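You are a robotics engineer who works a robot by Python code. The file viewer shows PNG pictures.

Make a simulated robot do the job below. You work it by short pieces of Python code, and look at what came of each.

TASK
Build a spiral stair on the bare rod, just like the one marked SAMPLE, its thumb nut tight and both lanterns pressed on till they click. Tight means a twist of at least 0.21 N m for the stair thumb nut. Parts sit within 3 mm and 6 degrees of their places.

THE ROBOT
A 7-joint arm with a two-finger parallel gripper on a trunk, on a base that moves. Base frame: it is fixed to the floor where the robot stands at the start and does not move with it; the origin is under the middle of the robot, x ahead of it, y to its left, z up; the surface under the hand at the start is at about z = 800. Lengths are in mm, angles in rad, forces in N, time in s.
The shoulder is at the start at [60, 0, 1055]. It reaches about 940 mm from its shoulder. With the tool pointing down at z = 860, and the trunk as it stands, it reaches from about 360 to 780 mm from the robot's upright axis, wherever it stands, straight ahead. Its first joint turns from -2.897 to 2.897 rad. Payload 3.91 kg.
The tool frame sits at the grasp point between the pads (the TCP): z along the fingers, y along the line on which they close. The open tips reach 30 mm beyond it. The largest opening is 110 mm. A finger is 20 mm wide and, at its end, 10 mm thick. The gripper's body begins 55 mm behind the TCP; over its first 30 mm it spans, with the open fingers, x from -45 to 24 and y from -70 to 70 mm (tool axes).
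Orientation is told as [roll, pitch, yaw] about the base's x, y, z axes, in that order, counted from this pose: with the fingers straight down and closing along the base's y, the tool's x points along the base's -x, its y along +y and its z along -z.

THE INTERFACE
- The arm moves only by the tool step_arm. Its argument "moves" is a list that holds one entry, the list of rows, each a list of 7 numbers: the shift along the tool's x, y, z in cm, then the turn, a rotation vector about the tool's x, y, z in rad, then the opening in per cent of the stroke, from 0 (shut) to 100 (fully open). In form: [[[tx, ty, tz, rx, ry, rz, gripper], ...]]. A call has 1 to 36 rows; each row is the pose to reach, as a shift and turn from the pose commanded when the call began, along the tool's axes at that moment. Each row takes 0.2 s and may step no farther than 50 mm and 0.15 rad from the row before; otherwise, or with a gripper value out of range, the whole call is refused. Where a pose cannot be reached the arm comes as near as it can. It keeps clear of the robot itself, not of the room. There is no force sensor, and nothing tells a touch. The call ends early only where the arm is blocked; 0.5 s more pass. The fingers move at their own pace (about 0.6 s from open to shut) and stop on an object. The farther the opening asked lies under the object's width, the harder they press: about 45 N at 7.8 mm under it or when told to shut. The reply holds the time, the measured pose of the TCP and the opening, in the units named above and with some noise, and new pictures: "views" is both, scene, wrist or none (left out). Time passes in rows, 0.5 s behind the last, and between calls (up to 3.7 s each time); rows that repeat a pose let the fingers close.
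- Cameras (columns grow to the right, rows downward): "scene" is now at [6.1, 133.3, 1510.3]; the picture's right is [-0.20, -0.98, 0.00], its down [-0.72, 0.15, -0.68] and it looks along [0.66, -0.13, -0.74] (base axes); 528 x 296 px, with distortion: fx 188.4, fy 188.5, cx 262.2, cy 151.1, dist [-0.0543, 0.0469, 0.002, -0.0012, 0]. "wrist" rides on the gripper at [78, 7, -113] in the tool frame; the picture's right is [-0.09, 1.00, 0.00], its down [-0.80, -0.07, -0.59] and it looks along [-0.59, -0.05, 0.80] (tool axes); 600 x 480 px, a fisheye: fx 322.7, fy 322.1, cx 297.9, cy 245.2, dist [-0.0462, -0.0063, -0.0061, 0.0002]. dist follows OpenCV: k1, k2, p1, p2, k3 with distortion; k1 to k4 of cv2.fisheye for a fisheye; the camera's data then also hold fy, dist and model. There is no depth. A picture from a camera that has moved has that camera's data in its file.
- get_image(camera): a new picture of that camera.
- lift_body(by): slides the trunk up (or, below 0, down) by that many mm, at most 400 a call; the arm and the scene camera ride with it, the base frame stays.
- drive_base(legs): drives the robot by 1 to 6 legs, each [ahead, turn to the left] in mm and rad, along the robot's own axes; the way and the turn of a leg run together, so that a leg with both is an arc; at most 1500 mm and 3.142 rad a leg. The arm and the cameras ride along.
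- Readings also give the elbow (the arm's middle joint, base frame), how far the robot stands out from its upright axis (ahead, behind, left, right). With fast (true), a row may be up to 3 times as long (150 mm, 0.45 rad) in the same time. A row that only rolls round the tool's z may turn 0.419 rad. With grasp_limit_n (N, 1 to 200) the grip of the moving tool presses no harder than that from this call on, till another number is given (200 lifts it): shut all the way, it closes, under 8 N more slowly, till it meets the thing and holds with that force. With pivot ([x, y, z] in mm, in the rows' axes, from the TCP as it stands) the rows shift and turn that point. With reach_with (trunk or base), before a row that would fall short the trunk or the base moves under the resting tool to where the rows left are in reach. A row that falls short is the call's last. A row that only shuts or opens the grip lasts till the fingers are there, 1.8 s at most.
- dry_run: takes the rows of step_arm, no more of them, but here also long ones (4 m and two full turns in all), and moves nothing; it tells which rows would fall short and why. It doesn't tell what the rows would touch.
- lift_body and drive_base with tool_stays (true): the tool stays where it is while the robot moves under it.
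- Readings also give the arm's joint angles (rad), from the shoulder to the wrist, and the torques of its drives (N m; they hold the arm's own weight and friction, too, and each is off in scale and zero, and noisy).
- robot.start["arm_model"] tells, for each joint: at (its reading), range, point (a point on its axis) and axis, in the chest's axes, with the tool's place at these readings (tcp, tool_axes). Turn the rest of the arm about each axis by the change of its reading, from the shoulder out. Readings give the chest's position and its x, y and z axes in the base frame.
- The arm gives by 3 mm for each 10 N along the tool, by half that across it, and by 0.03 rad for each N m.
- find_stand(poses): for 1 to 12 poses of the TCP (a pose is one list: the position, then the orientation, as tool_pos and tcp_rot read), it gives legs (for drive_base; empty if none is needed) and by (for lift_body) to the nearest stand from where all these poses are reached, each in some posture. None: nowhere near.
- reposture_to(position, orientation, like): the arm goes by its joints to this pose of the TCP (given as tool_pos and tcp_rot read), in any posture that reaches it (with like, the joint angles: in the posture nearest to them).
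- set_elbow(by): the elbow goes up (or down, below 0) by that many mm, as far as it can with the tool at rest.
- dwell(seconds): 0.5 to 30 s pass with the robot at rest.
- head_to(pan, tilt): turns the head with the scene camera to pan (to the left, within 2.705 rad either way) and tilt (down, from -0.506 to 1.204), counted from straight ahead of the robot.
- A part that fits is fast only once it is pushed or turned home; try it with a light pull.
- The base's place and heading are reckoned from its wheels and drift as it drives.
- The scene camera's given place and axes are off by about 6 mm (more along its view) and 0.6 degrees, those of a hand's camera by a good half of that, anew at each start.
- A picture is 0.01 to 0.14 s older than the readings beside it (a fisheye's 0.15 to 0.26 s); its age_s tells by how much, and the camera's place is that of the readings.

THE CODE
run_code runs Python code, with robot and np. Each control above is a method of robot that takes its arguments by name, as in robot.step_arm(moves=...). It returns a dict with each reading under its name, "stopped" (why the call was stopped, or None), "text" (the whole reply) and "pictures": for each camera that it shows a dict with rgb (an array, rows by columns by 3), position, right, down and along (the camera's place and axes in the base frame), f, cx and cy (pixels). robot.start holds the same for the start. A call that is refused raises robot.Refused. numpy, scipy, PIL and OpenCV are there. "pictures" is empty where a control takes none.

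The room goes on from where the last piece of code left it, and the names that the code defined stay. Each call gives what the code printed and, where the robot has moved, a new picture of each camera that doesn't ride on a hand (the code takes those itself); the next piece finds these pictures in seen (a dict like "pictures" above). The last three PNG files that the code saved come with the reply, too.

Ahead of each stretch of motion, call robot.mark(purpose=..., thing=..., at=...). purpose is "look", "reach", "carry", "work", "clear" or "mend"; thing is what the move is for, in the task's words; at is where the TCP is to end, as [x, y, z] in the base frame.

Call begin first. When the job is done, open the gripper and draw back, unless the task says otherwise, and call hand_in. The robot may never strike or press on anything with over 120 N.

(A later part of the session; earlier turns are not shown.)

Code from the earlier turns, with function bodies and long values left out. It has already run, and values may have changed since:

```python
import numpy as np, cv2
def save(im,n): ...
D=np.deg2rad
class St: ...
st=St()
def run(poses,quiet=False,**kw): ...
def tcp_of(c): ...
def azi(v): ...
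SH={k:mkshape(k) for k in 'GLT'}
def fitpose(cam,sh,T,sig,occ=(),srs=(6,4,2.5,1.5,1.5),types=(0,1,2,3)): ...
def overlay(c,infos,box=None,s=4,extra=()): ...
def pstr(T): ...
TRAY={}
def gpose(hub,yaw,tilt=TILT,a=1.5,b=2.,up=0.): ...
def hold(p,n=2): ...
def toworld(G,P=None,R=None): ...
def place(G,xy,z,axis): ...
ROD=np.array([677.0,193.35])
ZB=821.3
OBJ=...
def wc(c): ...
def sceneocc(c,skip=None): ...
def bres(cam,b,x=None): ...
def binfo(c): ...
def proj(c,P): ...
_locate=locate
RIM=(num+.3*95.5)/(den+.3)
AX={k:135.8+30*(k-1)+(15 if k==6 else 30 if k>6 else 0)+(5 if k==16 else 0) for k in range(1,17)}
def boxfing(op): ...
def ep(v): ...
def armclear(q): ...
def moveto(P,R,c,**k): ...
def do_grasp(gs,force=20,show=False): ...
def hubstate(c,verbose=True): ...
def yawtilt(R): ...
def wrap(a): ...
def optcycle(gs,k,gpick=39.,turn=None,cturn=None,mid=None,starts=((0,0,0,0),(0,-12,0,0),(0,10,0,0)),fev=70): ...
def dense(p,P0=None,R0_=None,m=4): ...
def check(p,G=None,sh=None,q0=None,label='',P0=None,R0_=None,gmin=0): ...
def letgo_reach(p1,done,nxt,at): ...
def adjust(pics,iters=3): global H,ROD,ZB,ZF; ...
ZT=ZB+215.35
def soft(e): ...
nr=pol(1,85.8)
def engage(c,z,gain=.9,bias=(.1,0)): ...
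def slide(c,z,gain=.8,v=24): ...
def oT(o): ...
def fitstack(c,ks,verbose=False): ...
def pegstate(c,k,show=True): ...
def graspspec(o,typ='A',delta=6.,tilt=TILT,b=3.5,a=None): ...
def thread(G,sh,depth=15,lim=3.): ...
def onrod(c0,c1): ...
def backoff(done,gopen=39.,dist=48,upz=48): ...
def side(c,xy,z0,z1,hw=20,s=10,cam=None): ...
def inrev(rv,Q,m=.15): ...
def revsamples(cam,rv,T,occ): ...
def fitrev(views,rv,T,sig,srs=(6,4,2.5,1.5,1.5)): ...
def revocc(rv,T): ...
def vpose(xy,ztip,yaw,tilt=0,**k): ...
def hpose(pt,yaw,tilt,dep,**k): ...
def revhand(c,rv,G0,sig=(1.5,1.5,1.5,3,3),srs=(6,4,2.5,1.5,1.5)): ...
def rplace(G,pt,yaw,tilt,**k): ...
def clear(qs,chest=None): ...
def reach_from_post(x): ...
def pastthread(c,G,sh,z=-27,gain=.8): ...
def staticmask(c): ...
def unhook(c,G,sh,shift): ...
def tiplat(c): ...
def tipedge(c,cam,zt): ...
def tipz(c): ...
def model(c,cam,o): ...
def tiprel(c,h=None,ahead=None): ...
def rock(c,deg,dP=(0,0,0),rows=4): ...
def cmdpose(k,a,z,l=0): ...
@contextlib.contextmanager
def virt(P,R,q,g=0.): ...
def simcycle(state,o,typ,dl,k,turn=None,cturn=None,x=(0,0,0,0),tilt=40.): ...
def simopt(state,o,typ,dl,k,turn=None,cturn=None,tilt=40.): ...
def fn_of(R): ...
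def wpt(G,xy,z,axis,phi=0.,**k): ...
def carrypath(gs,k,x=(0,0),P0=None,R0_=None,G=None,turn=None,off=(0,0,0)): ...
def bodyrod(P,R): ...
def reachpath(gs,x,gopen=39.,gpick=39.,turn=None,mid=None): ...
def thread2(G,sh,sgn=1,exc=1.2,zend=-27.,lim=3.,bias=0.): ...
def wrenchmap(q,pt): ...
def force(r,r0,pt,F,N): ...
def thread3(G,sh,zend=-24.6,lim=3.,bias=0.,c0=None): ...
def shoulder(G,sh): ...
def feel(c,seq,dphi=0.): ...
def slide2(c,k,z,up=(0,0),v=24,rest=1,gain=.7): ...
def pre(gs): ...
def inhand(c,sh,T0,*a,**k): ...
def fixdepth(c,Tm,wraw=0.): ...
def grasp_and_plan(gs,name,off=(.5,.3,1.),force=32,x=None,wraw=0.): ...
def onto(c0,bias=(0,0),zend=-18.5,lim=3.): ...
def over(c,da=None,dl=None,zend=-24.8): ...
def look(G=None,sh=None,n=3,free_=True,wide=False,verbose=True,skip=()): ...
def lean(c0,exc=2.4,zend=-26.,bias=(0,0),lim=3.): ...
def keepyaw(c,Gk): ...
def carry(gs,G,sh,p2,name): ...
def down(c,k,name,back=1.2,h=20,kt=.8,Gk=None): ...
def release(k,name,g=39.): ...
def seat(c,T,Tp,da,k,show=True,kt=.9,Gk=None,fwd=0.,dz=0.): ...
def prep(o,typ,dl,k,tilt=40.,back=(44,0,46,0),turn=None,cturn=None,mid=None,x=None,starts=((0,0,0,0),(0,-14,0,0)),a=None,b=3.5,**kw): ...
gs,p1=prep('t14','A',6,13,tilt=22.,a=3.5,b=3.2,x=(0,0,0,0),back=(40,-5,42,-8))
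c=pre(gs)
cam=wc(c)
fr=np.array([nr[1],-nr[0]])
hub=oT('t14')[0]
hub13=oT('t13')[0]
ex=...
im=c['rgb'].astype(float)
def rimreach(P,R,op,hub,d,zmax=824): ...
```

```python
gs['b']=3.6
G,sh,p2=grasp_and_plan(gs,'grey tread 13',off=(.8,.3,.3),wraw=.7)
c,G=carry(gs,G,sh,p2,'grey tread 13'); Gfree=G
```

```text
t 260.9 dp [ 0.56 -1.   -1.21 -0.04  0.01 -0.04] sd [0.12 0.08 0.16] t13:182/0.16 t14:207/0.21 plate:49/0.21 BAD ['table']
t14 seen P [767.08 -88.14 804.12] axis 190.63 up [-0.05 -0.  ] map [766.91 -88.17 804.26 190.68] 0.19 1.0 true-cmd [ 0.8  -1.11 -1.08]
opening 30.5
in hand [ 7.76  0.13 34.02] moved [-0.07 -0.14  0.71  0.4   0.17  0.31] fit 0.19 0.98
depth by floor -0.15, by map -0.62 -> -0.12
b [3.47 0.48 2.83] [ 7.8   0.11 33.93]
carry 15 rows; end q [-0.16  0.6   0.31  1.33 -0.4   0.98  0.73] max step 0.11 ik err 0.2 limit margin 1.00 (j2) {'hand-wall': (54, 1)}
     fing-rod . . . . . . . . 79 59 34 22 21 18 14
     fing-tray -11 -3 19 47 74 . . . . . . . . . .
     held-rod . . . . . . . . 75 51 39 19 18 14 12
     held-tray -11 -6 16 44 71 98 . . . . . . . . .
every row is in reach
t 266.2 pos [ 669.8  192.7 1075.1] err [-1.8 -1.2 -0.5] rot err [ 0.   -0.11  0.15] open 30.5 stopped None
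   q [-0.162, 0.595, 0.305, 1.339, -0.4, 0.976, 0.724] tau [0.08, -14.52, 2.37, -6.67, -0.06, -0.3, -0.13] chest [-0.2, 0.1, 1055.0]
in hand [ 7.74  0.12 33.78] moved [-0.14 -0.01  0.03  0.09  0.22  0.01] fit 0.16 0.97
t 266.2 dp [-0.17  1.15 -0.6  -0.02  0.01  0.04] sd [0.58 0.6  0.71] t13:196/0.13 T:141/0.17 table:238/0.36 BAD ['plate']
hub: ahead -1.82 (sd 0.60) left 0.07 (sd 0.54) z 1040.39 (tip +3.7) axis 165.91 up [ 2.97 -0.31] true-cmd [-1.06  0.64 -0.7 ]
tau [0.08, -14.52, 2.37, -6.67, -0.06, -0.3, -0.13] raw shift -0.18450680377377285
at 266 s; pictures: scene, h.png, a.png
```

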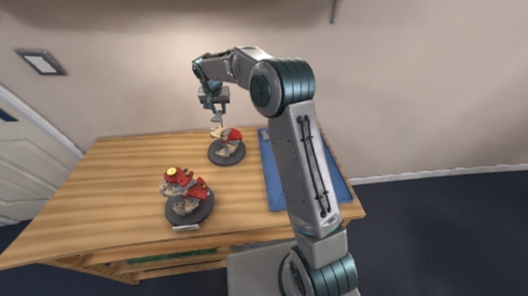

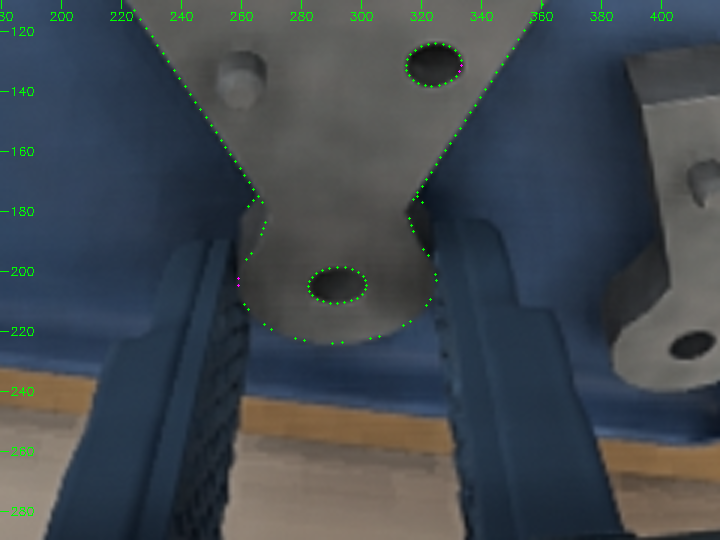

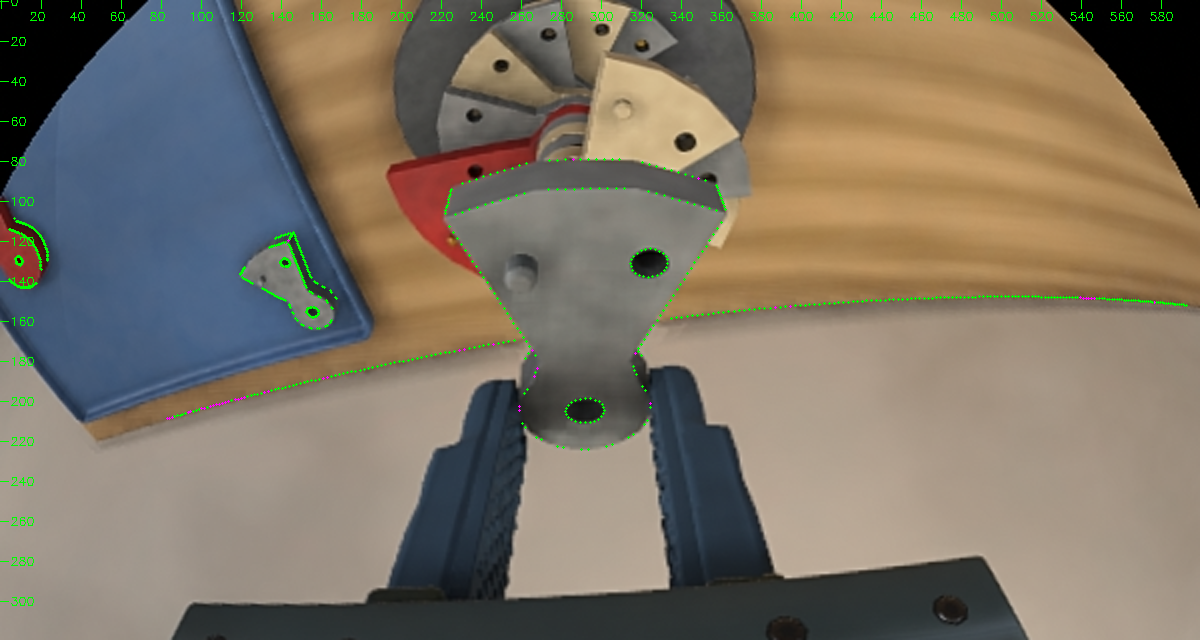

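```python
c_=dict(c); c_['dp']=c['dp'].copy(); cam=_locate(c_,(4,2.5,1.5),tuple(o for o in OBJ if 'lev' in OBJ[o]),True); hubstate(c_)
save(overlay(c_,binfo(c_),box=(180,0,400,130),s=5),'a.png')
for b in c_['B']: print(b['o'],len(b['X']),np.round(np.percentile(bres(cam,b),[10,50,90]),2))
```

```text
t 266.2 dp [ 0.09  1.23 -1.06 -0.05 -0.    0.01] sd [0.44 0.32 0.35] t13:196/0.14 T:141/0.17 plate:47/0.57 table:238/0.37
hub: ahead -1.57 (sd 0.42) left 0.17 (sd 0.30) z 1039.93 (tip +3.2) axis 165.88 up [ 2.96 -0.28] true-cmd [-0.8   0.73 -1.16]
t13 196 [-0.33 -0.08  0.14]
T 141 [-0.39 -0.09  0.23]
plate 47 [-0.26  0.46  1.35]
table 238 [-0.47  0.01  0.86]
at 266 s; pictures: a.png
```

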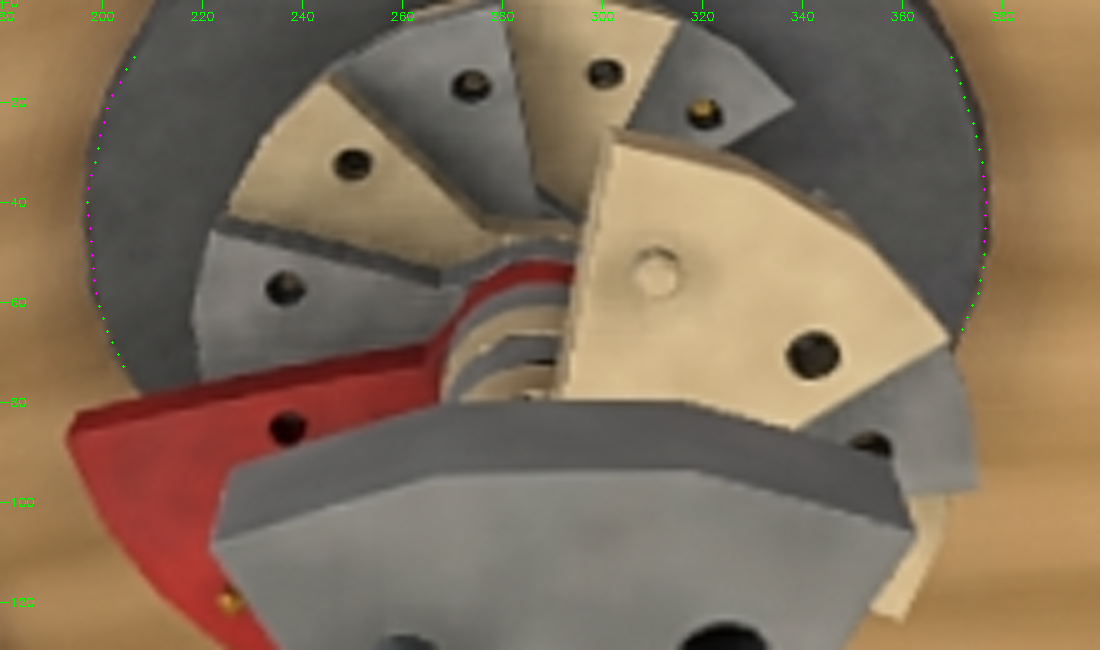

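```python
import copy
def stackcheck(c,ks):
    out=[]
    for k in ks:
        o='s%d'%k; T0=oT(o)
        try: Tp,i=fitpose(wc(c),SH[OBJ[o]['sh']],T0,[1.5,1.5,2,1.,1.,.5],sceneocc(c,o),srs=(4,3,2,1.5))
        except Exception as e: continue
        if i['n']<25: continue
        m=(i['S'][i['ok'],:3]).mean(0); d=(Tp[0]+Tp[1]@m)-(T0[0]+T0[1]@m)
        print(o,pstr(Tp),'shift of seen part',d.round(2),i['n'],i['inl'],i['sd'][:3].round(2)); out.append(i)
    return out
ii=stackcheck(c_,[12,11,6,5,4,3,2,1])
save(overlay(c_,ii,box=(180,0,400,130),s=5),'a.png')
print({k:(v['x'].round(1).tolist(),np.round(v.get('up',0),1)) for k,v in OBJ.items() if 'lev' in v})
```

```text
s12 P [675.68 194.06 953.43] axis 134.91 up [-0.05  2.86] shift of seen part [ 0.16  0.26 -0.36] 79 0.96 [0.19 0.45 0.87]
s11 P [676.44 194.24 941.55] axis 105.93 up [-1.6   1.99] shift of seen part [0.2  0.15 0.26] 46 0.96 [0.16 0.74 1.47]
s6 P [676.05 194.02 881.87] axis 300.77 up [-0.41 -0.01] shift of seen part [0.64 0.12 0.44] 169 1.0 [0.53 0.23 1.21]
s5 P [675.75 194.08 869.94] axis 256.41 up [-0.58 -1.09] shift of seen part [ 0.33 -0.11  0.57] 118 1.0 [0.32 0.46 1.35]
s4 P [675.88 194.75 858.1 ] axis 226.73 up [-1.25 -2.67] shift of seen part [0.18 0.25 0.27] 57 0.93 [0.2  0.58 1.54]
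s3 P [675.92 194.98 846.04] axis 196.88 up [-1.16 -1.52] shift of seen part [ 0.85  1.61 -0.17] 26 1.0 [0.36 0.55 1.8 ]
s2 P [676.61 195.02 833.36] axis 166.44 up [-1.34 -1.96] shift of seen part [ 1.01  1.27 -0.75] 40 1.0 [0.55 0.42 1.87]
s1 P [676.09 193.69 820.7 ] axis 135.44 up [-0.74  0.14] shift of seen part [ 0.77 -0.06 -0.95] 46 1.0 [0.36 0.57 1.76]
{'s1': ([675.5, 193.9, 821.2, 135.7], array([-0.6, -0.4])), 's2': ([675.7, 193.9, 834.1, 166.6], array([-1.4, -2.2])), 's3': ([675.1, 193.4, 846.2, 197.0], array([-1.1, -1.6])), 's4': ([675.9, 194.3, 858.2, 226.4], array([-1.7, -2.8])), 's5': ([675.6, 194.2, 870.0, 256.3], array([-1.3, -1.6])), 's6': ([675.7, 194.0, 881.9, 300.5], array([-1. , -0.5])), 's7': ([676.0, 193.7, 894.3, 345.3], array([1.2, 1.9])), 's8': ([675.9, 193.6, 905.7, 16.1], array([1.1, 2.1])), 's9': ([676.1, 193.5, 918.1, 46.0], array([0.2, 3. ])), 's10': ([676.0, 193.8, 929.7, 75.8], array([-1.2,  3.2])), 's11': ([676.1, 194.1, 941.2, 105.7], array([-1.8,  1.9])), 's12': ([675.7, 193.9, 953.9, 135.1], array([-0.4,  2.8]))}
at 266 s; pictures: a.png
```

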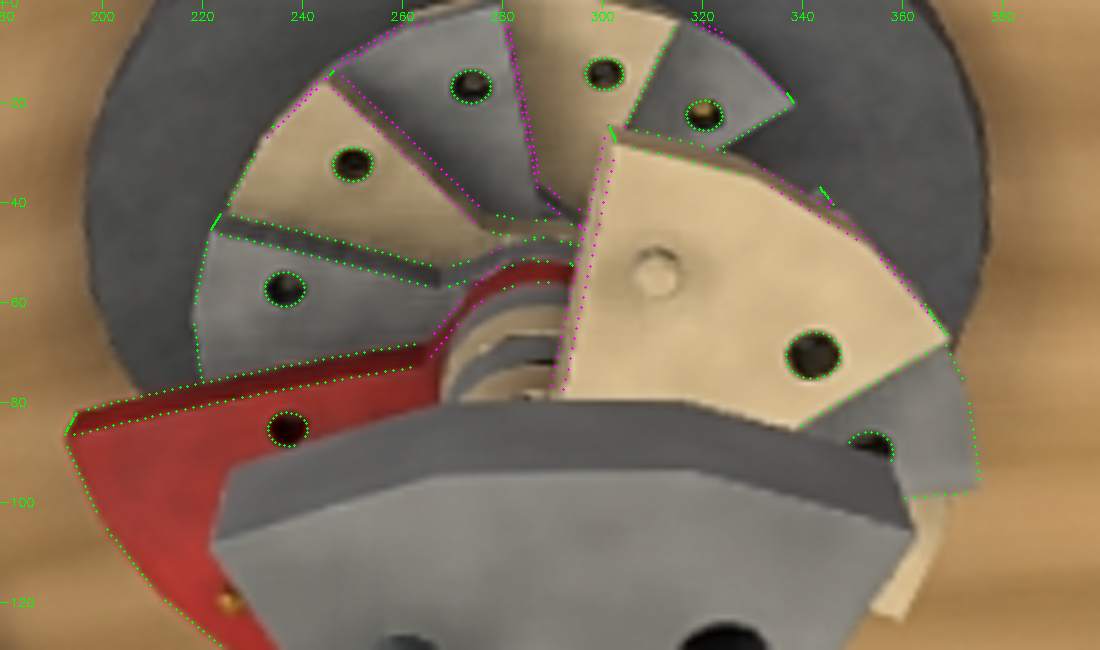

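```python
def locate(c,srs=(6,4,2.5,1.5),skip=(),verbose=True):
    cam=_locate(c,srs,skip,False); bad=[b['o'] for b in c['B'] if np.median(np.abs(bres(cam,b)))>(.8 if b['o']=='plate' else .5)] if srs[-1]<2 else []
    if bad: cam=_locate(c,(2,1.5),tuple(skip)+tuple(bad),False)
    if verbose: print('t',c['t'],'dp',c['dp'].round(2),'sd',np.sqrt(np.diag(c['cov']))[:3].round(2),' '.join('%s:%d/%.2f'%(b['o'],len(b['X']),np.median(np.abs(bres(cam,b)))) for b in c['B']),'BAD' if bad else '',bad or '')
    return cam
def lean1(c0,exc=2.2,bias=(0,0),zend=-19.,lim=3.):
    G,sh=c0['held']; T,f,n=hubstate(c0,False); h=T[0][2]-ZT
    assert np.linalg.norm(T[0][:2]-ROD)<lim and c0['hi']['inl']>.75 and h>1.5 and np.sqrt(np.diag(c0['cov']))[:3].max()<.6
    e=np.r_[ROD+bias[0]*f+bias[1]*n-T[0][:2],0]; F=np.r_[f,0]; st.r0=st.last
    run(hold([(st.P+e+F*exc*k+[0,0,z-h],st.R,st.g) for z,k in ((h-.8,0),(.9,0),(-3,0),(-8.5,.4),(-14.5,1),(zend,1))],1),quiet=True)
    c=look(G,sh,6,verbose=False); G=c['held'][0]; T,f,n=hubstate(c); onrod(c0,c)
    try: print('h',tiprel(c,ahead=0.)[1],'vs',round(ZT+.4-T[0][2],2),'lat',tiplat(c))
    except Exception as ex: print(ex)
    print('force',force(st.last,st.r0,T[0],np.r_[f,0],np.r_[n,0])[:2])
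    save(overlay(c,[c['hi']],box=(240,150,340,250),s=5),'t.png'); return c,G
c,G=lean1(c_,exc=2.0,bias=(.5,.1))
```

```text
hub: ahead 1.85 (sd 0.44) left 0.60 (sd 0.29) z 1021.85 (tip -14.9) axis 165.91 up [ 3.11 -0.26] true-cmd [-1.3   1.32  2.97]
held back by 4.14 slip [ 0.   -0.02 -0.01 -0.02 -0.03  0.05] tau [0.98, -11.59, -0.44, -6.17, -0.55, -1.55, 0.0]
h 13.16 vs 15.28 lat None
force (array([-6.4, -0.2,  5.5]), array([-0.81, -0.39, -1.1 ,  0.3 ,  0.08, -0.41,  0.13]))
at 268 s; pictures: scene, t.png
```

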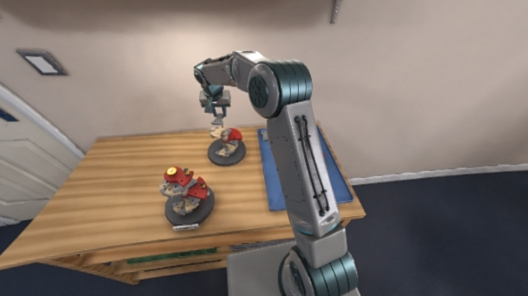

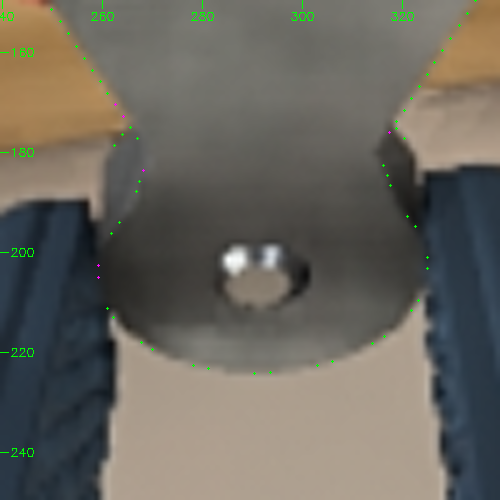

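```python
stk=tuple(o for o in OBJ if 'lev' in OBJ[o])
for sk in ((),('plate',)):
    c1=dict(c); c1['dp']=c['dp'].copy(); _locate(c1,(4,2.5,1.5),stk+sk,True); hubstate(c1)
ii=stackcheck(c1,[12,11,6,5,4,3,2,1])
save(overlay(c1,ii+binfo(c1),box=(0,0,600,300),s=2),'a.png')
print(st.last['tool_pos'],st.P, tcp_of(c)[0])
```

```text
t 267.8 dp [ 0.62  0.96  0.95 -0.07 -0.02 -0.09] sd [0.46 0.32 0.36] t13:196/0.21 T:92/0.21 plate:48/0.69 table:235/0.37
hub: ahead 1.85 (sd 0.44) left 0.60 (sd 0.29) z 1021.85 (tip -14.9) axis 165.91 up [ 3.11 -0.26] true-cmd [-1.3   1.32  2.97]
t 267.8 dp [-0.14  0.64  1.62 -0.   -0.02 -0.02] sd [0.57 0.59 0.68] t13:196/0.13 T:92/0.10 table:235/0.35
hub: ahead 1.14 (sd 0.59) left 0.21 (sd 0.53) z 1022.52 (tip -14.2) axis 165.98 up [ 3.11 -0.32] true-cmd [-2.06  1.    3.64]
s12 P [676.7  193.49 952.8 ] axis 134.83 up [-0.33  3.45] shift of seen part [ 1.2  -0.17 -1.55] 73 0.97 [0.17 0.44 0.89]
s11 P [677.01 193.63 941.46] axis 106.02 up [-1.73  2.44] shift of seen part [ 0.66 -0.41 -0.27] 42 0.98 [0.16 0.8  1.47]
s6 P [676.5  193.61 881.56] axis 300.80 up [-0.08  0.06] shift of seen part [ 1.17 -0.28  0.18] 161 0.99 [0.58 0.24 1.16]
s5 P [676.33 193.62 869.35] axis 256.65 up [-0.84 -0.85] shift of seen part [ 1.02 -0.64  0.04] 114 0.99 [0.31 0.47 1.24]
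s4 P [676.34 194.41 858.53] axis 226.65 up [-1.22 -2.42] shift of seen part [ 0.64 -0.02  0.9 ] 45 1.0 [0.21 0.61 1.56]
s2 P [677.35 194.17 832.94] axis 166.42 up [-1.32 -1.69] shift of seen part [ 1.77  0.49 -1.28] 47 0.94 [0.53 0.41 1.83]
s1 P [676.84 192.99 820.21] axis 135.41 up [-0.76  0.46] shift of seen part [ 1.55 -0.68 -1.69] 46 1.0 [0.36 0.57 1.74]
[672.8, 193.6, 1056.9] [ 675.58898099  193.18741265 1053.37453815] [ 671.28506532  194.10939921 1057.32833954]
at 268 s; pictures: a.png
```

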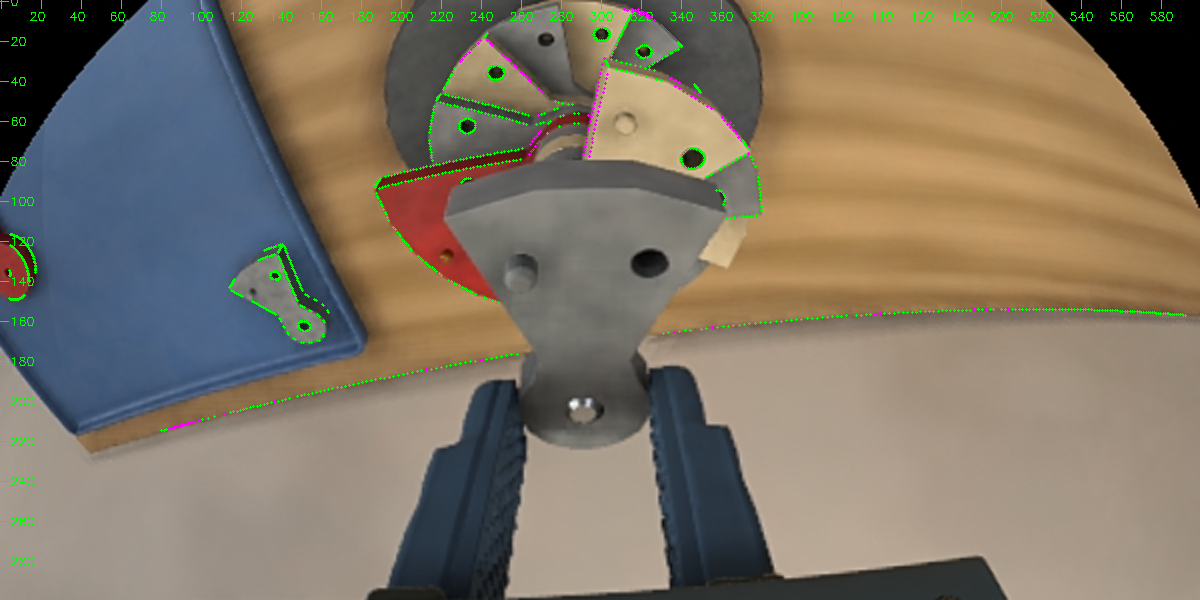

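```python
robot.mark(purpose='work',thing='grey tread 13',at=(st.P+[0,0,-7]).tolist())
F3,N3=fn_of(st.R)
run(hold([(st.P+a*F3+l*N3+[0,0,z],st.R,st.g) for a,l,z in ((-1.4,-.6,0),(-2.2,-.9,-.7))],1),quiet=True)
def midlook(G,sh):
    c=look(G,sh,6,verbose=False); G=c['held'][0]; T,f,n=hubstate(c)
    try: print('h',tiprel(c,ahead=0.)[1],'vs',round(ZT+.4-T[0][2],2),'lat',tiplat(c))
    except Exception as ex: print(ex)
    print('force',force(st.last,st.r0,T[0],np.r_[f,0],np.r_[n,0])[:2])
    save(overlay(c,[c['hi']],box=(260,175,325,240),s=8),'t.png'); return c,G
c,G=midlook(G,sh)
```

```text
hub: ahead 0.90 (sd 0.44) left 0.67 (sd 0.28) z 1017.91 (tip -18.8) axis 165.98 up [ 3.04 -0.33] true-cmd [ 0.02  2.04 -0.25]
h 17.69 vs 19.22 lat (np.float64(-0.224708484106723), np.float64(3.470035022677086))
force (array([-2.5,  2. ,  1.9]), array([-0.85, -0.23, -1.07,  0.11,  0.06, -0.14,  0.09]))
at 269 s; pictures: scene, t.png
```

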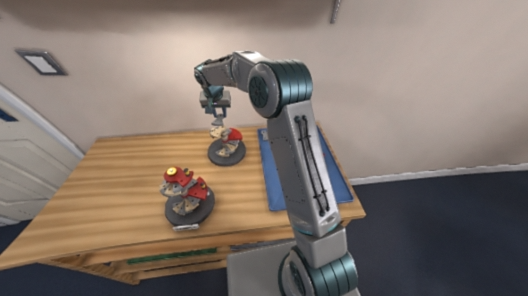

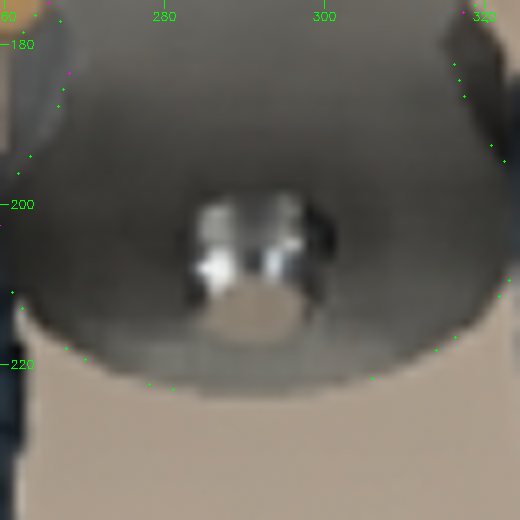

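```python
run(hold([(st.P+a*F3+l*N3+[0,0,z],st.R,st.g) for a,l,z in ((0,-.4,-1.5),(0,-.5,-3.5),(0,-.5,-5.7),(-.2,-.4,-8))],1),quiet=True)
c,G=midlook(G,sh)
```

```text
hub: ahead -0.24 (sd 0.59) left -0.88 (sd 0.52) z 1014.32 (tip -22.4) axis 166.07 up [ 2.64 -0.48] true-cmd [-1.3   0.94  4.11]
h 22.57 vs 22.81 lat (np.float64(-0.18237368142140473), np.float64(3.3028934064888746))
force (array([-1.3,  2.3,  6.6]), array([-0.99, -0.23, -1.22,  0.09,  0.04, -0.11,  0.1 ]))
at 270 s; pictures: scene, t.png
```

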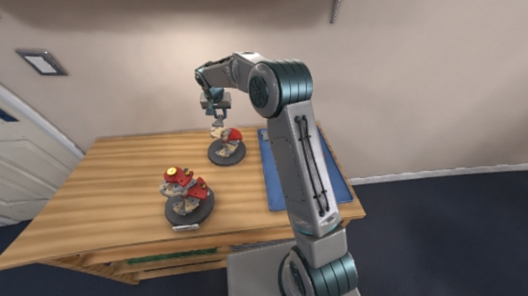

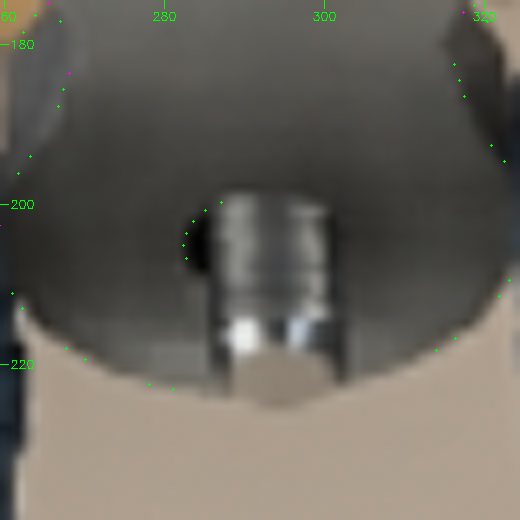

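```python
run(hold([(st.P+a*F3+l*N3+[0,0,z],st.R,st.g) for a,l,z in ((0,.3,5),(.3,.7,6.8),(.6,.7,4.5),(.6,.7,2),(.3,.7,-.5))],1),quiet=True)
c,G=midlook(G,sh)
```

```text
hub: ahead 0.51 (sd 0.43) left -0.78 (sd 0.28) z 1013.20 (tip -23.5) axis 165.91 up [ 2.74 -0.24] true-cmd [-0.85  0.45  3.5 ]
h 22.5 vs 23.93 lat (np.float64(-0.22035699346288554), np.float64(3.2463985286878154))
force (array([-2. ,  0.5,  6.6]), array([-0.78, -0.21, -0.97,  0.11,  0.02, -0.14,  0.06]))
at 271 s; pictures: scene, t.png
```

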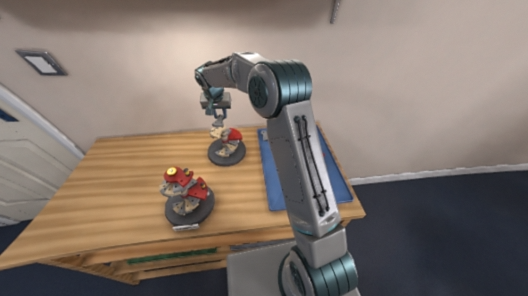

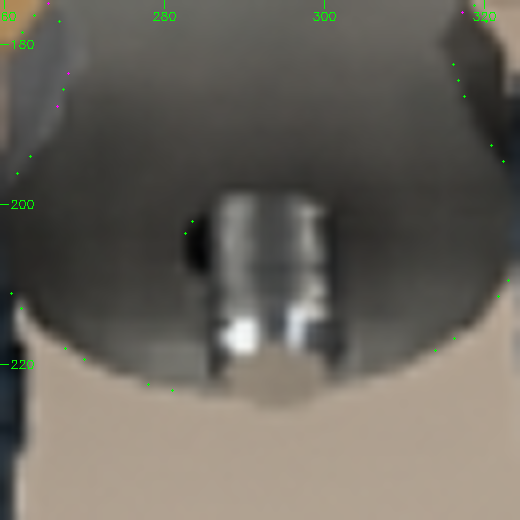

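```python
def rockrun(G,seq,rv):
    P0,R0c=st.P.copy(),st.R.copy(); F,N=fn_of(R0c); piv=toworld(G,P0,R0c)[0]+[0,0,15]; p=[]
    for a,l,z,k in seq:
        Q=ep(np.array(rv)*k); p.append((piv+Q@(P0-piv)+a*F+l*N+[0,0,z],Q@R0c,st.g))
    run(hold(p,1),quiet=True)
rockrun(G,[(0,-.3,5.5,.3),(0,-.9,7.3,1),(0,-1.2,5,1),(0,-1.2,2.5,1),(-.2,-1.0,-.5,1)],F3*D(2.6)-N3*D(.4))
c,G=midlook(G,sh)
```

```text
hub: ahead 1.14 (sd 0.42) left 0.04 (sd 0.28) z 1009.21 (tip -27.5) axis 166.14 up [ 2.28 -2.9 ] true-cmd [ 0.23  1.32 -0.04]
h 26.67 vs 27.92 lat (np.float64(0.24735496315704117), np.float64(3.2677108766605745))
force (array([-2.2,  1.7,  3.2]), array([-0.75, -0.21, -0.93,  0.08,  0.04, -0.1 ,  0.11]))
at 272 s; pictures: scene, t.png
```

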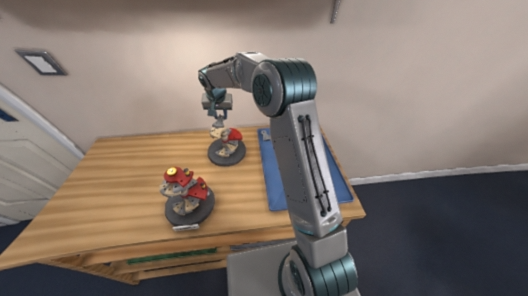

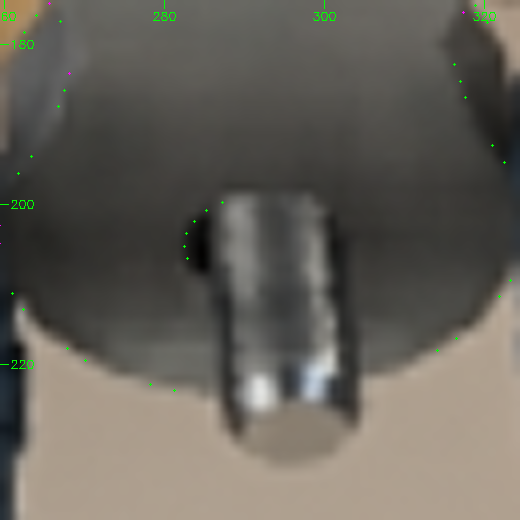

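```python
def down(c,k,name,back=1.2,side=0.,h=17,kt=.8,Gk=None):
    G,sh=c['held']
    if Gk is not None: G=keepyaw(c,Gk)
    T,f,n=hubstate(c,False)
    p=slide2(c,k,ZB+12*(k-1)+1+h,up=D(np.array(OBJ['s%d'%(k-1)]['up']))*kt); p=[(P_+np.r_[-f*back+n*side,0]*min(1,(j+1)/2),R_,g_) for j,(P_,R_,g_) in enumerate(p)]; check(p,G,None,label='slide')
    assert min(st.chk['body-rod'])>3
    robot.mark(purpose='carry',thing=name,at=(p[-1][0]+[0,0,-h]).tolist())
    run(p,quiet=True)
    c=look(G,sh,4); print('tau',st.last['joint torques'])
    if Gk is not None: keepyaw(c,Gk)
    return (c,)+pegstate(c,k)
c,T,Tp,da=down(c,13,'grey tread 13',back=.7,side=1.2); G=c['held'][0]
print(force(st.last,st.r0,T[0],F3,N3)[:2],tiplat(c))
```

```text
slide 8 rows; end q [-0.23  0.62  0.22  1.46 -0.5   0.8   0.84] max step 0.03 ik err 0.0 limit margin 1.10 (j4) {}
     fing-rod 9 10 11 11 11 11 11 11
     fing-stack 40 38 35 33 26 17 14 14
in hand [ 7.73  0.11 33.76] moved [-0.07  0.1  -0.07  0.06  0.   -0.11] fit 0.21 0.96
t 274.0 dp [ 0.54  0.37  1.25 -0.01  0.01 -0.03] sd [0.38 0.13 0.28] t13:196/0.14 T:41/0.35 plate:51/0.44 plate:14/0.24 table:214/0.38  
tau [-0.84, -14.22, 1.58, -6.34, -0.19, -0.45, -0.02]
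hub: ahead 0.51 (sd 0.36) left -0.21 (sd 0.09) z 985.39 (tip -51.3) axis 165.71 up [-0.17  2.32] true-cmd [0.94 0.09 2.  ]
s12 P [675.78 193.68 953.98] axis 134.59 up [-0.77  3.61] dz 0.60 dang -1.21 112 0.96
s11 P [676.27 194.11 941.34] axis 105.81 up [-0.99  2.16] dz -0.04 dang 0.01 76 0.97
s10 P [676.1  193.88 929.68] axis 75.40 up [-0.51  3.28] dz 0.30 dang -0.40 57 1.0
peg-hole: turn -1.61 deg, radial 0.96, gap 19.4 nominal turn 0.09 peg base z -1.43
(array([-0.2, -0.3,  0.7]), array([-0.81, -0.15, -0.87,  0.14, -0.18, -0.11,  0.11])) (np.float64(-0.20211106138111215), np.float64(4.006500701465812))
at 274 s; pictures: scene, a.png
```

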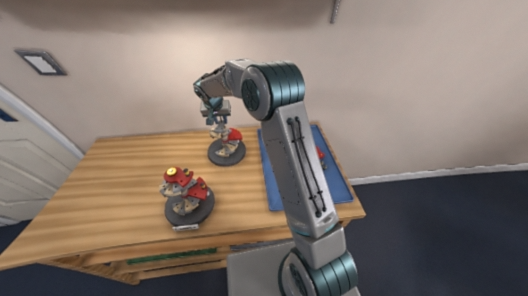

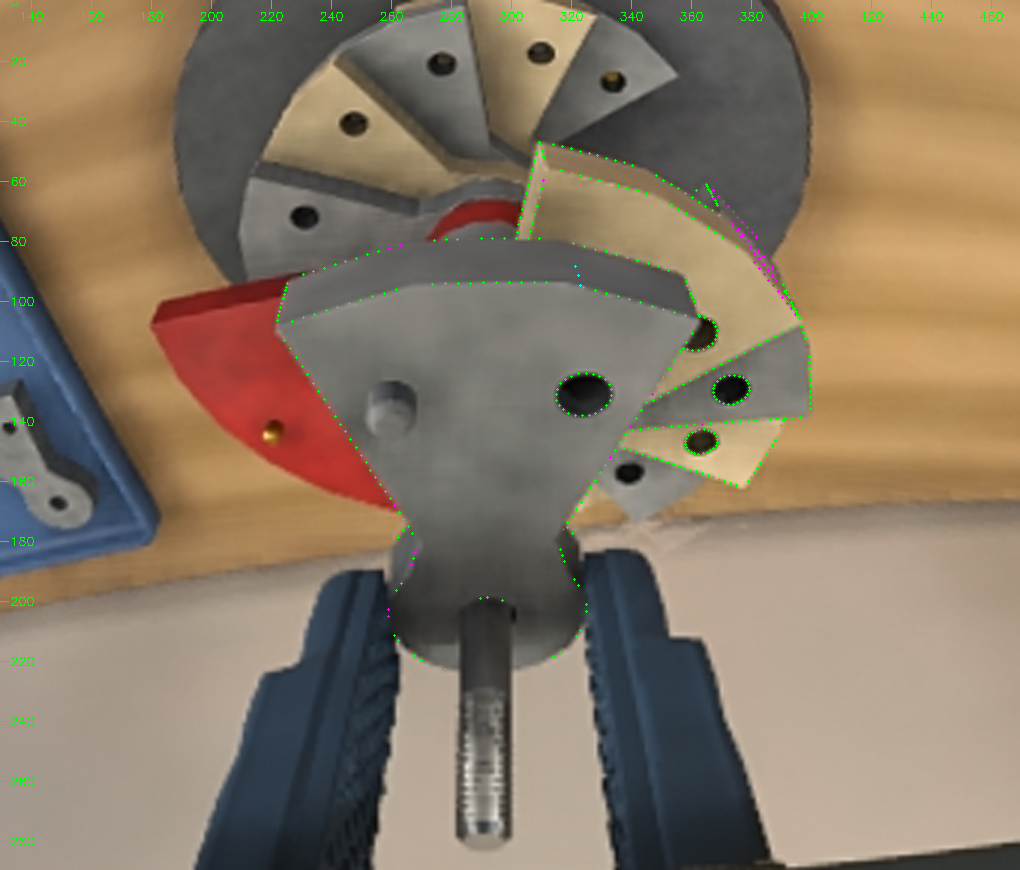

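```python
AXs=dict(AX) if isinstance(AX,dict) else list(AX)
def seat_on(c,T,Tp,da,k,extra=0.,**kw):
    """seat at the turn that the peg below dictates"""
    sv=AX[k],AX[k-1]; d=sv[0]-sv[1]; AX[k-1]=azi(Tp[1][:,0])%360+extra/.4; AX[k]=AX[k-1]+d
    try: return seat(c,T,Tp,da,k,**kw)
    finally: AX[k],AX[k-1]=sv
c2=seat_on(c,T,Tp,da,13,kt=.9,fwd=.2)
if c2['good']: c3=release(13,'grey tread 13')
```

```text
s12 P [675.54 193.91 953.61] axis 135.02 up [-0.05  3.25] dz 0.23 dang 0.44 138 0.88
seated (b 2.7) P [675.84 193.74 965.69] axis 164.70 up [-1.03  3.09] gap at hub 0.08, hole-peg [ 0.46 -0.65 -0.53] moved in hand [ 0.   -0.01 -0.04  0.06  0.01  0.09] 0.95 tau [-0.57, -13.15, 0.93, -5.2, -0.08, -0.15, -0.03]
good
t 276.1 dp [ 0.97 -0.19 -0.51  0.01 -0.02 -0.05] sd [0.33 0.11 0.23] t13:196/0.13 T:26/0.28 plate:58/0.31 plate:36/0.18 table:173/0.41  
s13 P [676.1  193.76 965.93] axis 164.68 up [-1.6   2.94] 199 0.94 dz 0.55
s12 P [675.7  193.86 953.89] axis 135.02 up [-0.08  3.32] dz 0.51 dang -0.78 139 0.94
s11 P [676.16 193.97 941.9 ] axis 105.78 up [-1.16  2.3 ] dz 0.52 dang -0.02 100 0.96
hole-peg [ 0.59 -0.58 -0.85]
at 276 s; pictures: scene, a.png, b.png
```

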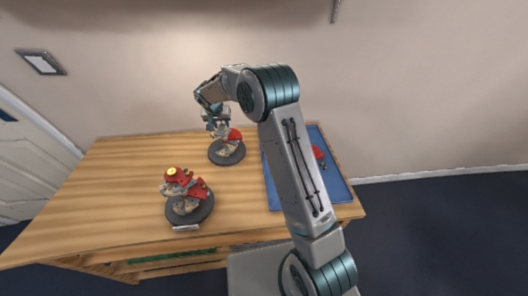

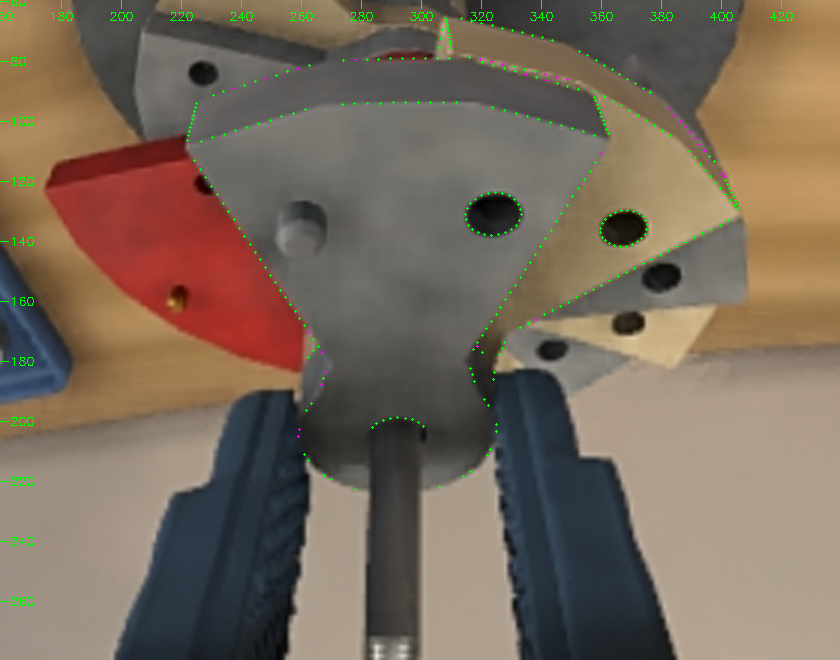

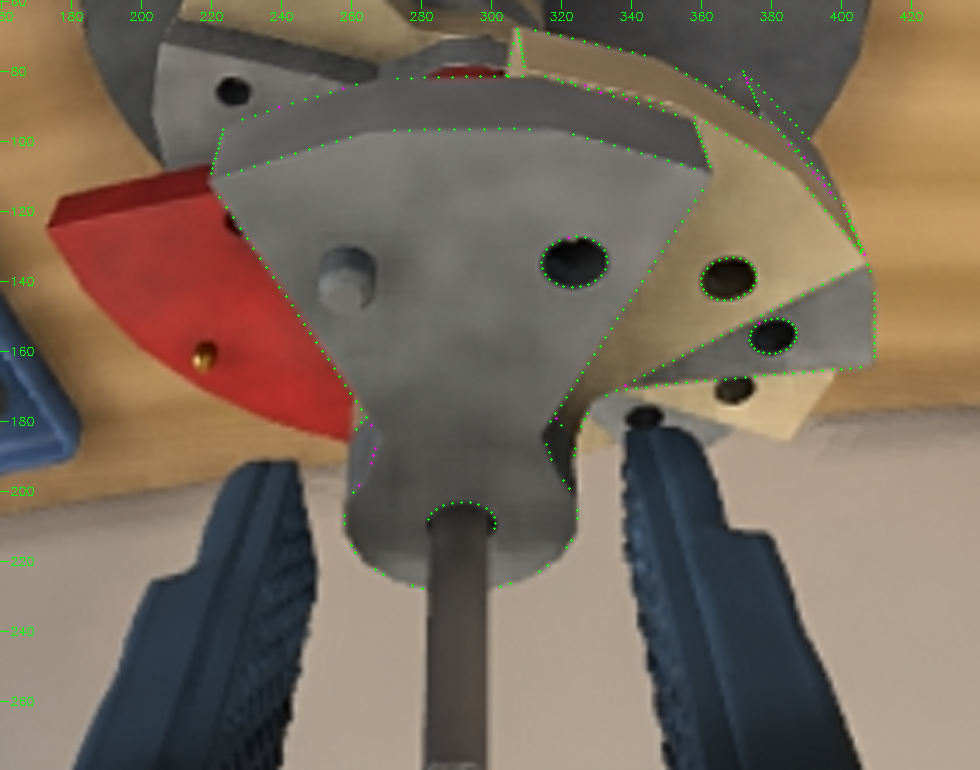

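```python
def wpt(G,xy,z,axis,phi=0.,**k):
    P,R=place(G,xy,z,axis); f,n=fn_of(R); ph=np.array(phi,float) if np.ndim(phi) else np.array([phi,0.]); R=ep(n*D(ph[0])-f*D(ph[1]))@R
    return dict(P=np.r_[xy,z]-R@G[0],R=R,**k)
def lean2(c0,exc=(-1.8,1.8),bias=(0,0),zend=-28.,lim=3.):
    G,sh=c0['held']; T,f,n=hubstate(c0,False); h=T[0][2]-ZT
    assert np.linalg.norm(T[0][:2]-ROD)<lim and c0['hi']['inl']>.75 and h>1.5 and np.sqrt(np.diag(c0['cov']))[:3].max()<.6
    e=np.r_[ROD+bias[0]*f+bias[1]*n-T[0][:2],0]; F=np.r_[exc[0]*f+exc[1]*n,0]; st.r0=st.last
    run(hold([(st.P+e+F*k+[0,0,z-h],st.R,st.g) for z,k in ((h-.8,0),(.9,0),(-3,0),(-9,.2),(-15,.8),(-20,1),(-24,1),(zend,.9))],1),quiet=True)
    c,G=midlook(G,sh); hh=tiprel(c,ahead=0.)[1]; ok=hh>23.8 and hubstate(c,False)[0][0][2]<ZT-23.8; print('passed' if ok else 'NOT PAST'); return c,G,ok
PHI=np.array([-2.6,2.6])
gs,p1=prep('t2','A',-15,14,tilt=22.,a=3.5,b=3.5,x=(0,0,0,0),back=(36,0,44,0),turn=172,cturn=-163.5)
print(yawtilt(st.R),gs['yaw'],np.round([yawtilt(p_[1])[0] for p_ in p1[::3]]))
```

```text
reach 31 rows; end q [ 1.2   0.95  1.14  2.29 -0.9   1.09 -2.24] max step 0.20 ik err 0.3 limit margin 0.28 (j4) {'wrist-rod': (52, 0)}
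     fing-rod 16 16 17 18 25 34 46 62 79 97 . . . . . . . . . . . . . . . . . . . . .
     fing-stack 2 -1 2 8 21 16 14 15 23 42 62 82 . . . . . . . . . . . . . . . . . . .
     fing-tray . . . . . . . . . . . . . . . . . . 96 89 82 75 68 61 54 47 41 34 24 9 2
     body-rod 21 22 32 53 71 74 77 83 93 . . . . . . . . . . . . . . . . . . . . . .
every row is in reach
carry 28 rows; end q [-0.08  0.56  0.44  1.44 -0.58  0.86  0.7 ] max step 0.20 ik err 0.4 limit margin 0.28 (j4) {}
     fing-rod . . . . . . . . . . . . . . . . . . . . 91 75 56 37 25 22 17 14
     fing-tray -11 -4 16 36 46 57 67 77 87 98 . . . . . . . . . . . . . . . . . .
     held-rod . . . . . . . . . . . . . . . . . . . . 90 74 55 31 18 18 15 12
     held-tray -11 -7 13 32 43 53 63 74 84 94 . . . . . . . . . . . . . . . . . .
down 5 rows; end q [-0.06  0.64  0.43  1.5  -0.57  0.76  0.72] max step 0.04 ik err 0.1 limit margin 1.07 (j4) {}
     fing-rod 12 11 11 11 11
     fing-stack 55 40 20 8 3
(np.float64(-9.777928997685603), np.float64(22.97806881956834)) 524.2565666497069 [-10.  -9.  11.  34.  56.  78. 100. 122. 144. 163. 164.]
at 276 s; pictures: scene
```

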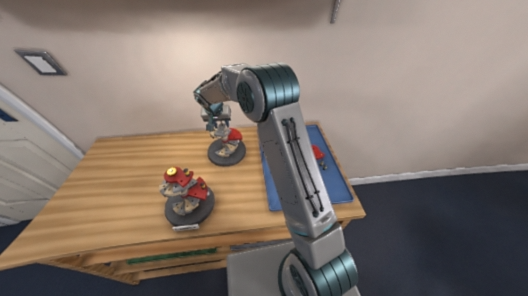

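```python
gs['back']=(36,0,54,0); p1=reachpath(gs,(0,0),turn=174); check(p1,label='reach')
robot.mark(purpose='reach',thing='beige tread 14',at=gs['P'].tolist()); run(p1[1:])
c=pre(gs)
```

```text
reach 31 rows; end q [ 1.19  0.93  1.11  2.29 -0.88  1.06 -2.27] max step 0.20 ik err 0.3 limit margin 0.28 (j4) {'wrist-rod': (52, 0)}
     fing-rod 16 16 17 18 24 31 43 58 75 93 . . . . . . . . . . . . . . . . . . . . .
     fing-stack 2 -1 4 11 30 26 22 23 26 39 57 77 95 . . . . . . . . . . . . . . . . . .
     fing-tray . . . . . . . . . . . . . . . . . . . 94 87 79 71 64 56 49 41 35 24 9 2
     body-rod 21 22 33 55 77 83 83 87 95 . . . . . . . . . . . . . . . . . . . . . .
t 282.5 pos [344.6 -83.2 856.4] err [1.1 0.2 0.1] rot err [-0.14  0.1   0.25] open 43.5 stopped None
   q [1.197, 0.948, 1.127, 2.285, -0.899, 1.08, -2.251] tau [-0.23, -10.29, 8.37, -2.12, 0.18, 0.33, 0.0] chest [-0.8, 0.1, 1055.7]
t 282.5 dp [-3.98 -0.01 -0.53 -0.03 -0.01  0.01] sd [0.17 0.12 0.27] t2:209/0.17 splate:12/0.25  
P [338.26 -81.9  804.37] axis 359.23 up [0.02 0.01] 0.16 0.96 true-cmd [-3.68  0.19 -0.62] [164.4  22. ] [164.3  22. ]
at 283 s; pictures: scene, g.png
```

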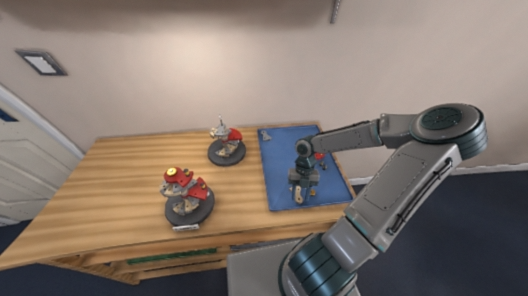

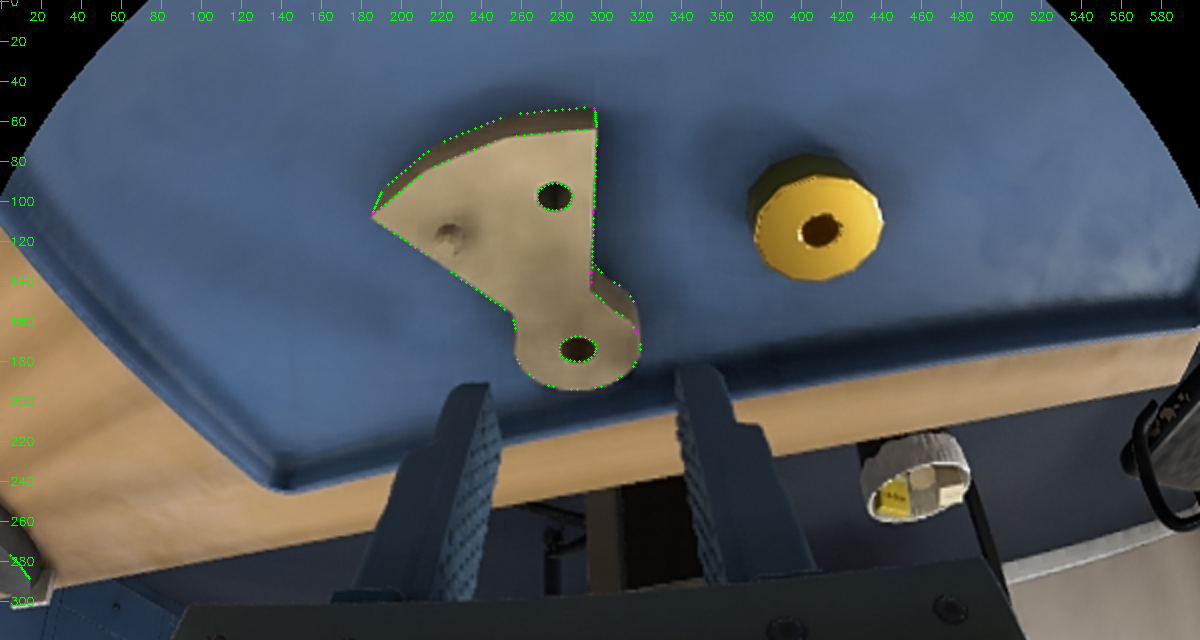

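```python
cNut=c; cam=wc(c); hub=oT('t2')[0]; im=c['rgb'].astype(float)
def prof(hub,d,sdir,srange,z):
    ds=np.arange(10,52,1.); pr=[]
    for dd in ds:
        uv=proj(cam,np.array([np.r_[hub[:2]+d*dd+sdir*s,z] for s in np.linspace(*srange,20)])); pr.append(np.mean([im[int(round(v)),int(round(u))].mean() for u,v in uv]))
    print(z,' '.join('%d:%d'%(dd,p) for dd,p in zip(ds,pr)))
for z in (804.3,812.):
    prof(hub,-fr,nr,(-90,-50),z); prof(hub,-fr,nr,(55,80),z)
print(rimreach(gs['P'],gs['R'],43,hub,-fr))
save(overlay(c,[],box=(120,150,440,260),s=3.5),'a.png')
```

```text
804.3 10:87 11:87 12:86 13:86 14:85 15:84 16:84 17:83 18:82 19:81 20:79 21:77 22:75 23:71 24:65 25:56 26:46 27:40 28:35 29:31 30:27 31:24 32:23 33:23 34:23 35:24 36:25 37:27 38:27 39:29 40:30 41:32 42:33 43:35 44:42 45:52 46:68 47:84 48:101 49:116 50:121 51:120
804.3 10:104 11:104 12:104 13:103 14:103 15:102 16:101 17:101 18:100 19:99 20:97 21:95 22:92 23:89 24:85 25:82 26:79 27:75 28:70 29:66 30:63 31:59 32:56 33:53 34:50 35:47 36:46 37:45 38:45 39:45 40:44 41:44 42:43 43:43 44:43 45:43 46:41 47:41 48:40 49:41 50:42 51:42
812.0 10:83 11:81 12:80 13:78 14:75 15:69 16:62 17:52 18:44 19:38 20:33 21:29 22:26 23:24 24:23 25:23 26:24 27:26 28:27 29:28 30:30 31:31 32:33 33:34 34:39 35:47 36:62 37:80 38:97 39:115 40:121 41:120 42:120 43:122 44:124 45:127 46:129 47:132 48:134 49:135 50:136 51:138
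812.0 10:101 11:101 12:99 13:97 14:93 15:90 16:86 17:83 18:79 19:74 20:70 21:67 22:64 23:60 24:55 25:51 26:49 27:46 28:46 29:47 30:47 31:47 32:46 33:47 34:50 35:53 36:56 37:57 38:56 39:56 40:56 41:50 42:48 43:45 44:42 45:41 46:41 47:42 48:42 49:42 50:42 51:43
(np.float64(21.2), np.float64(815.3))
at 283 s; pictures: a.png
```

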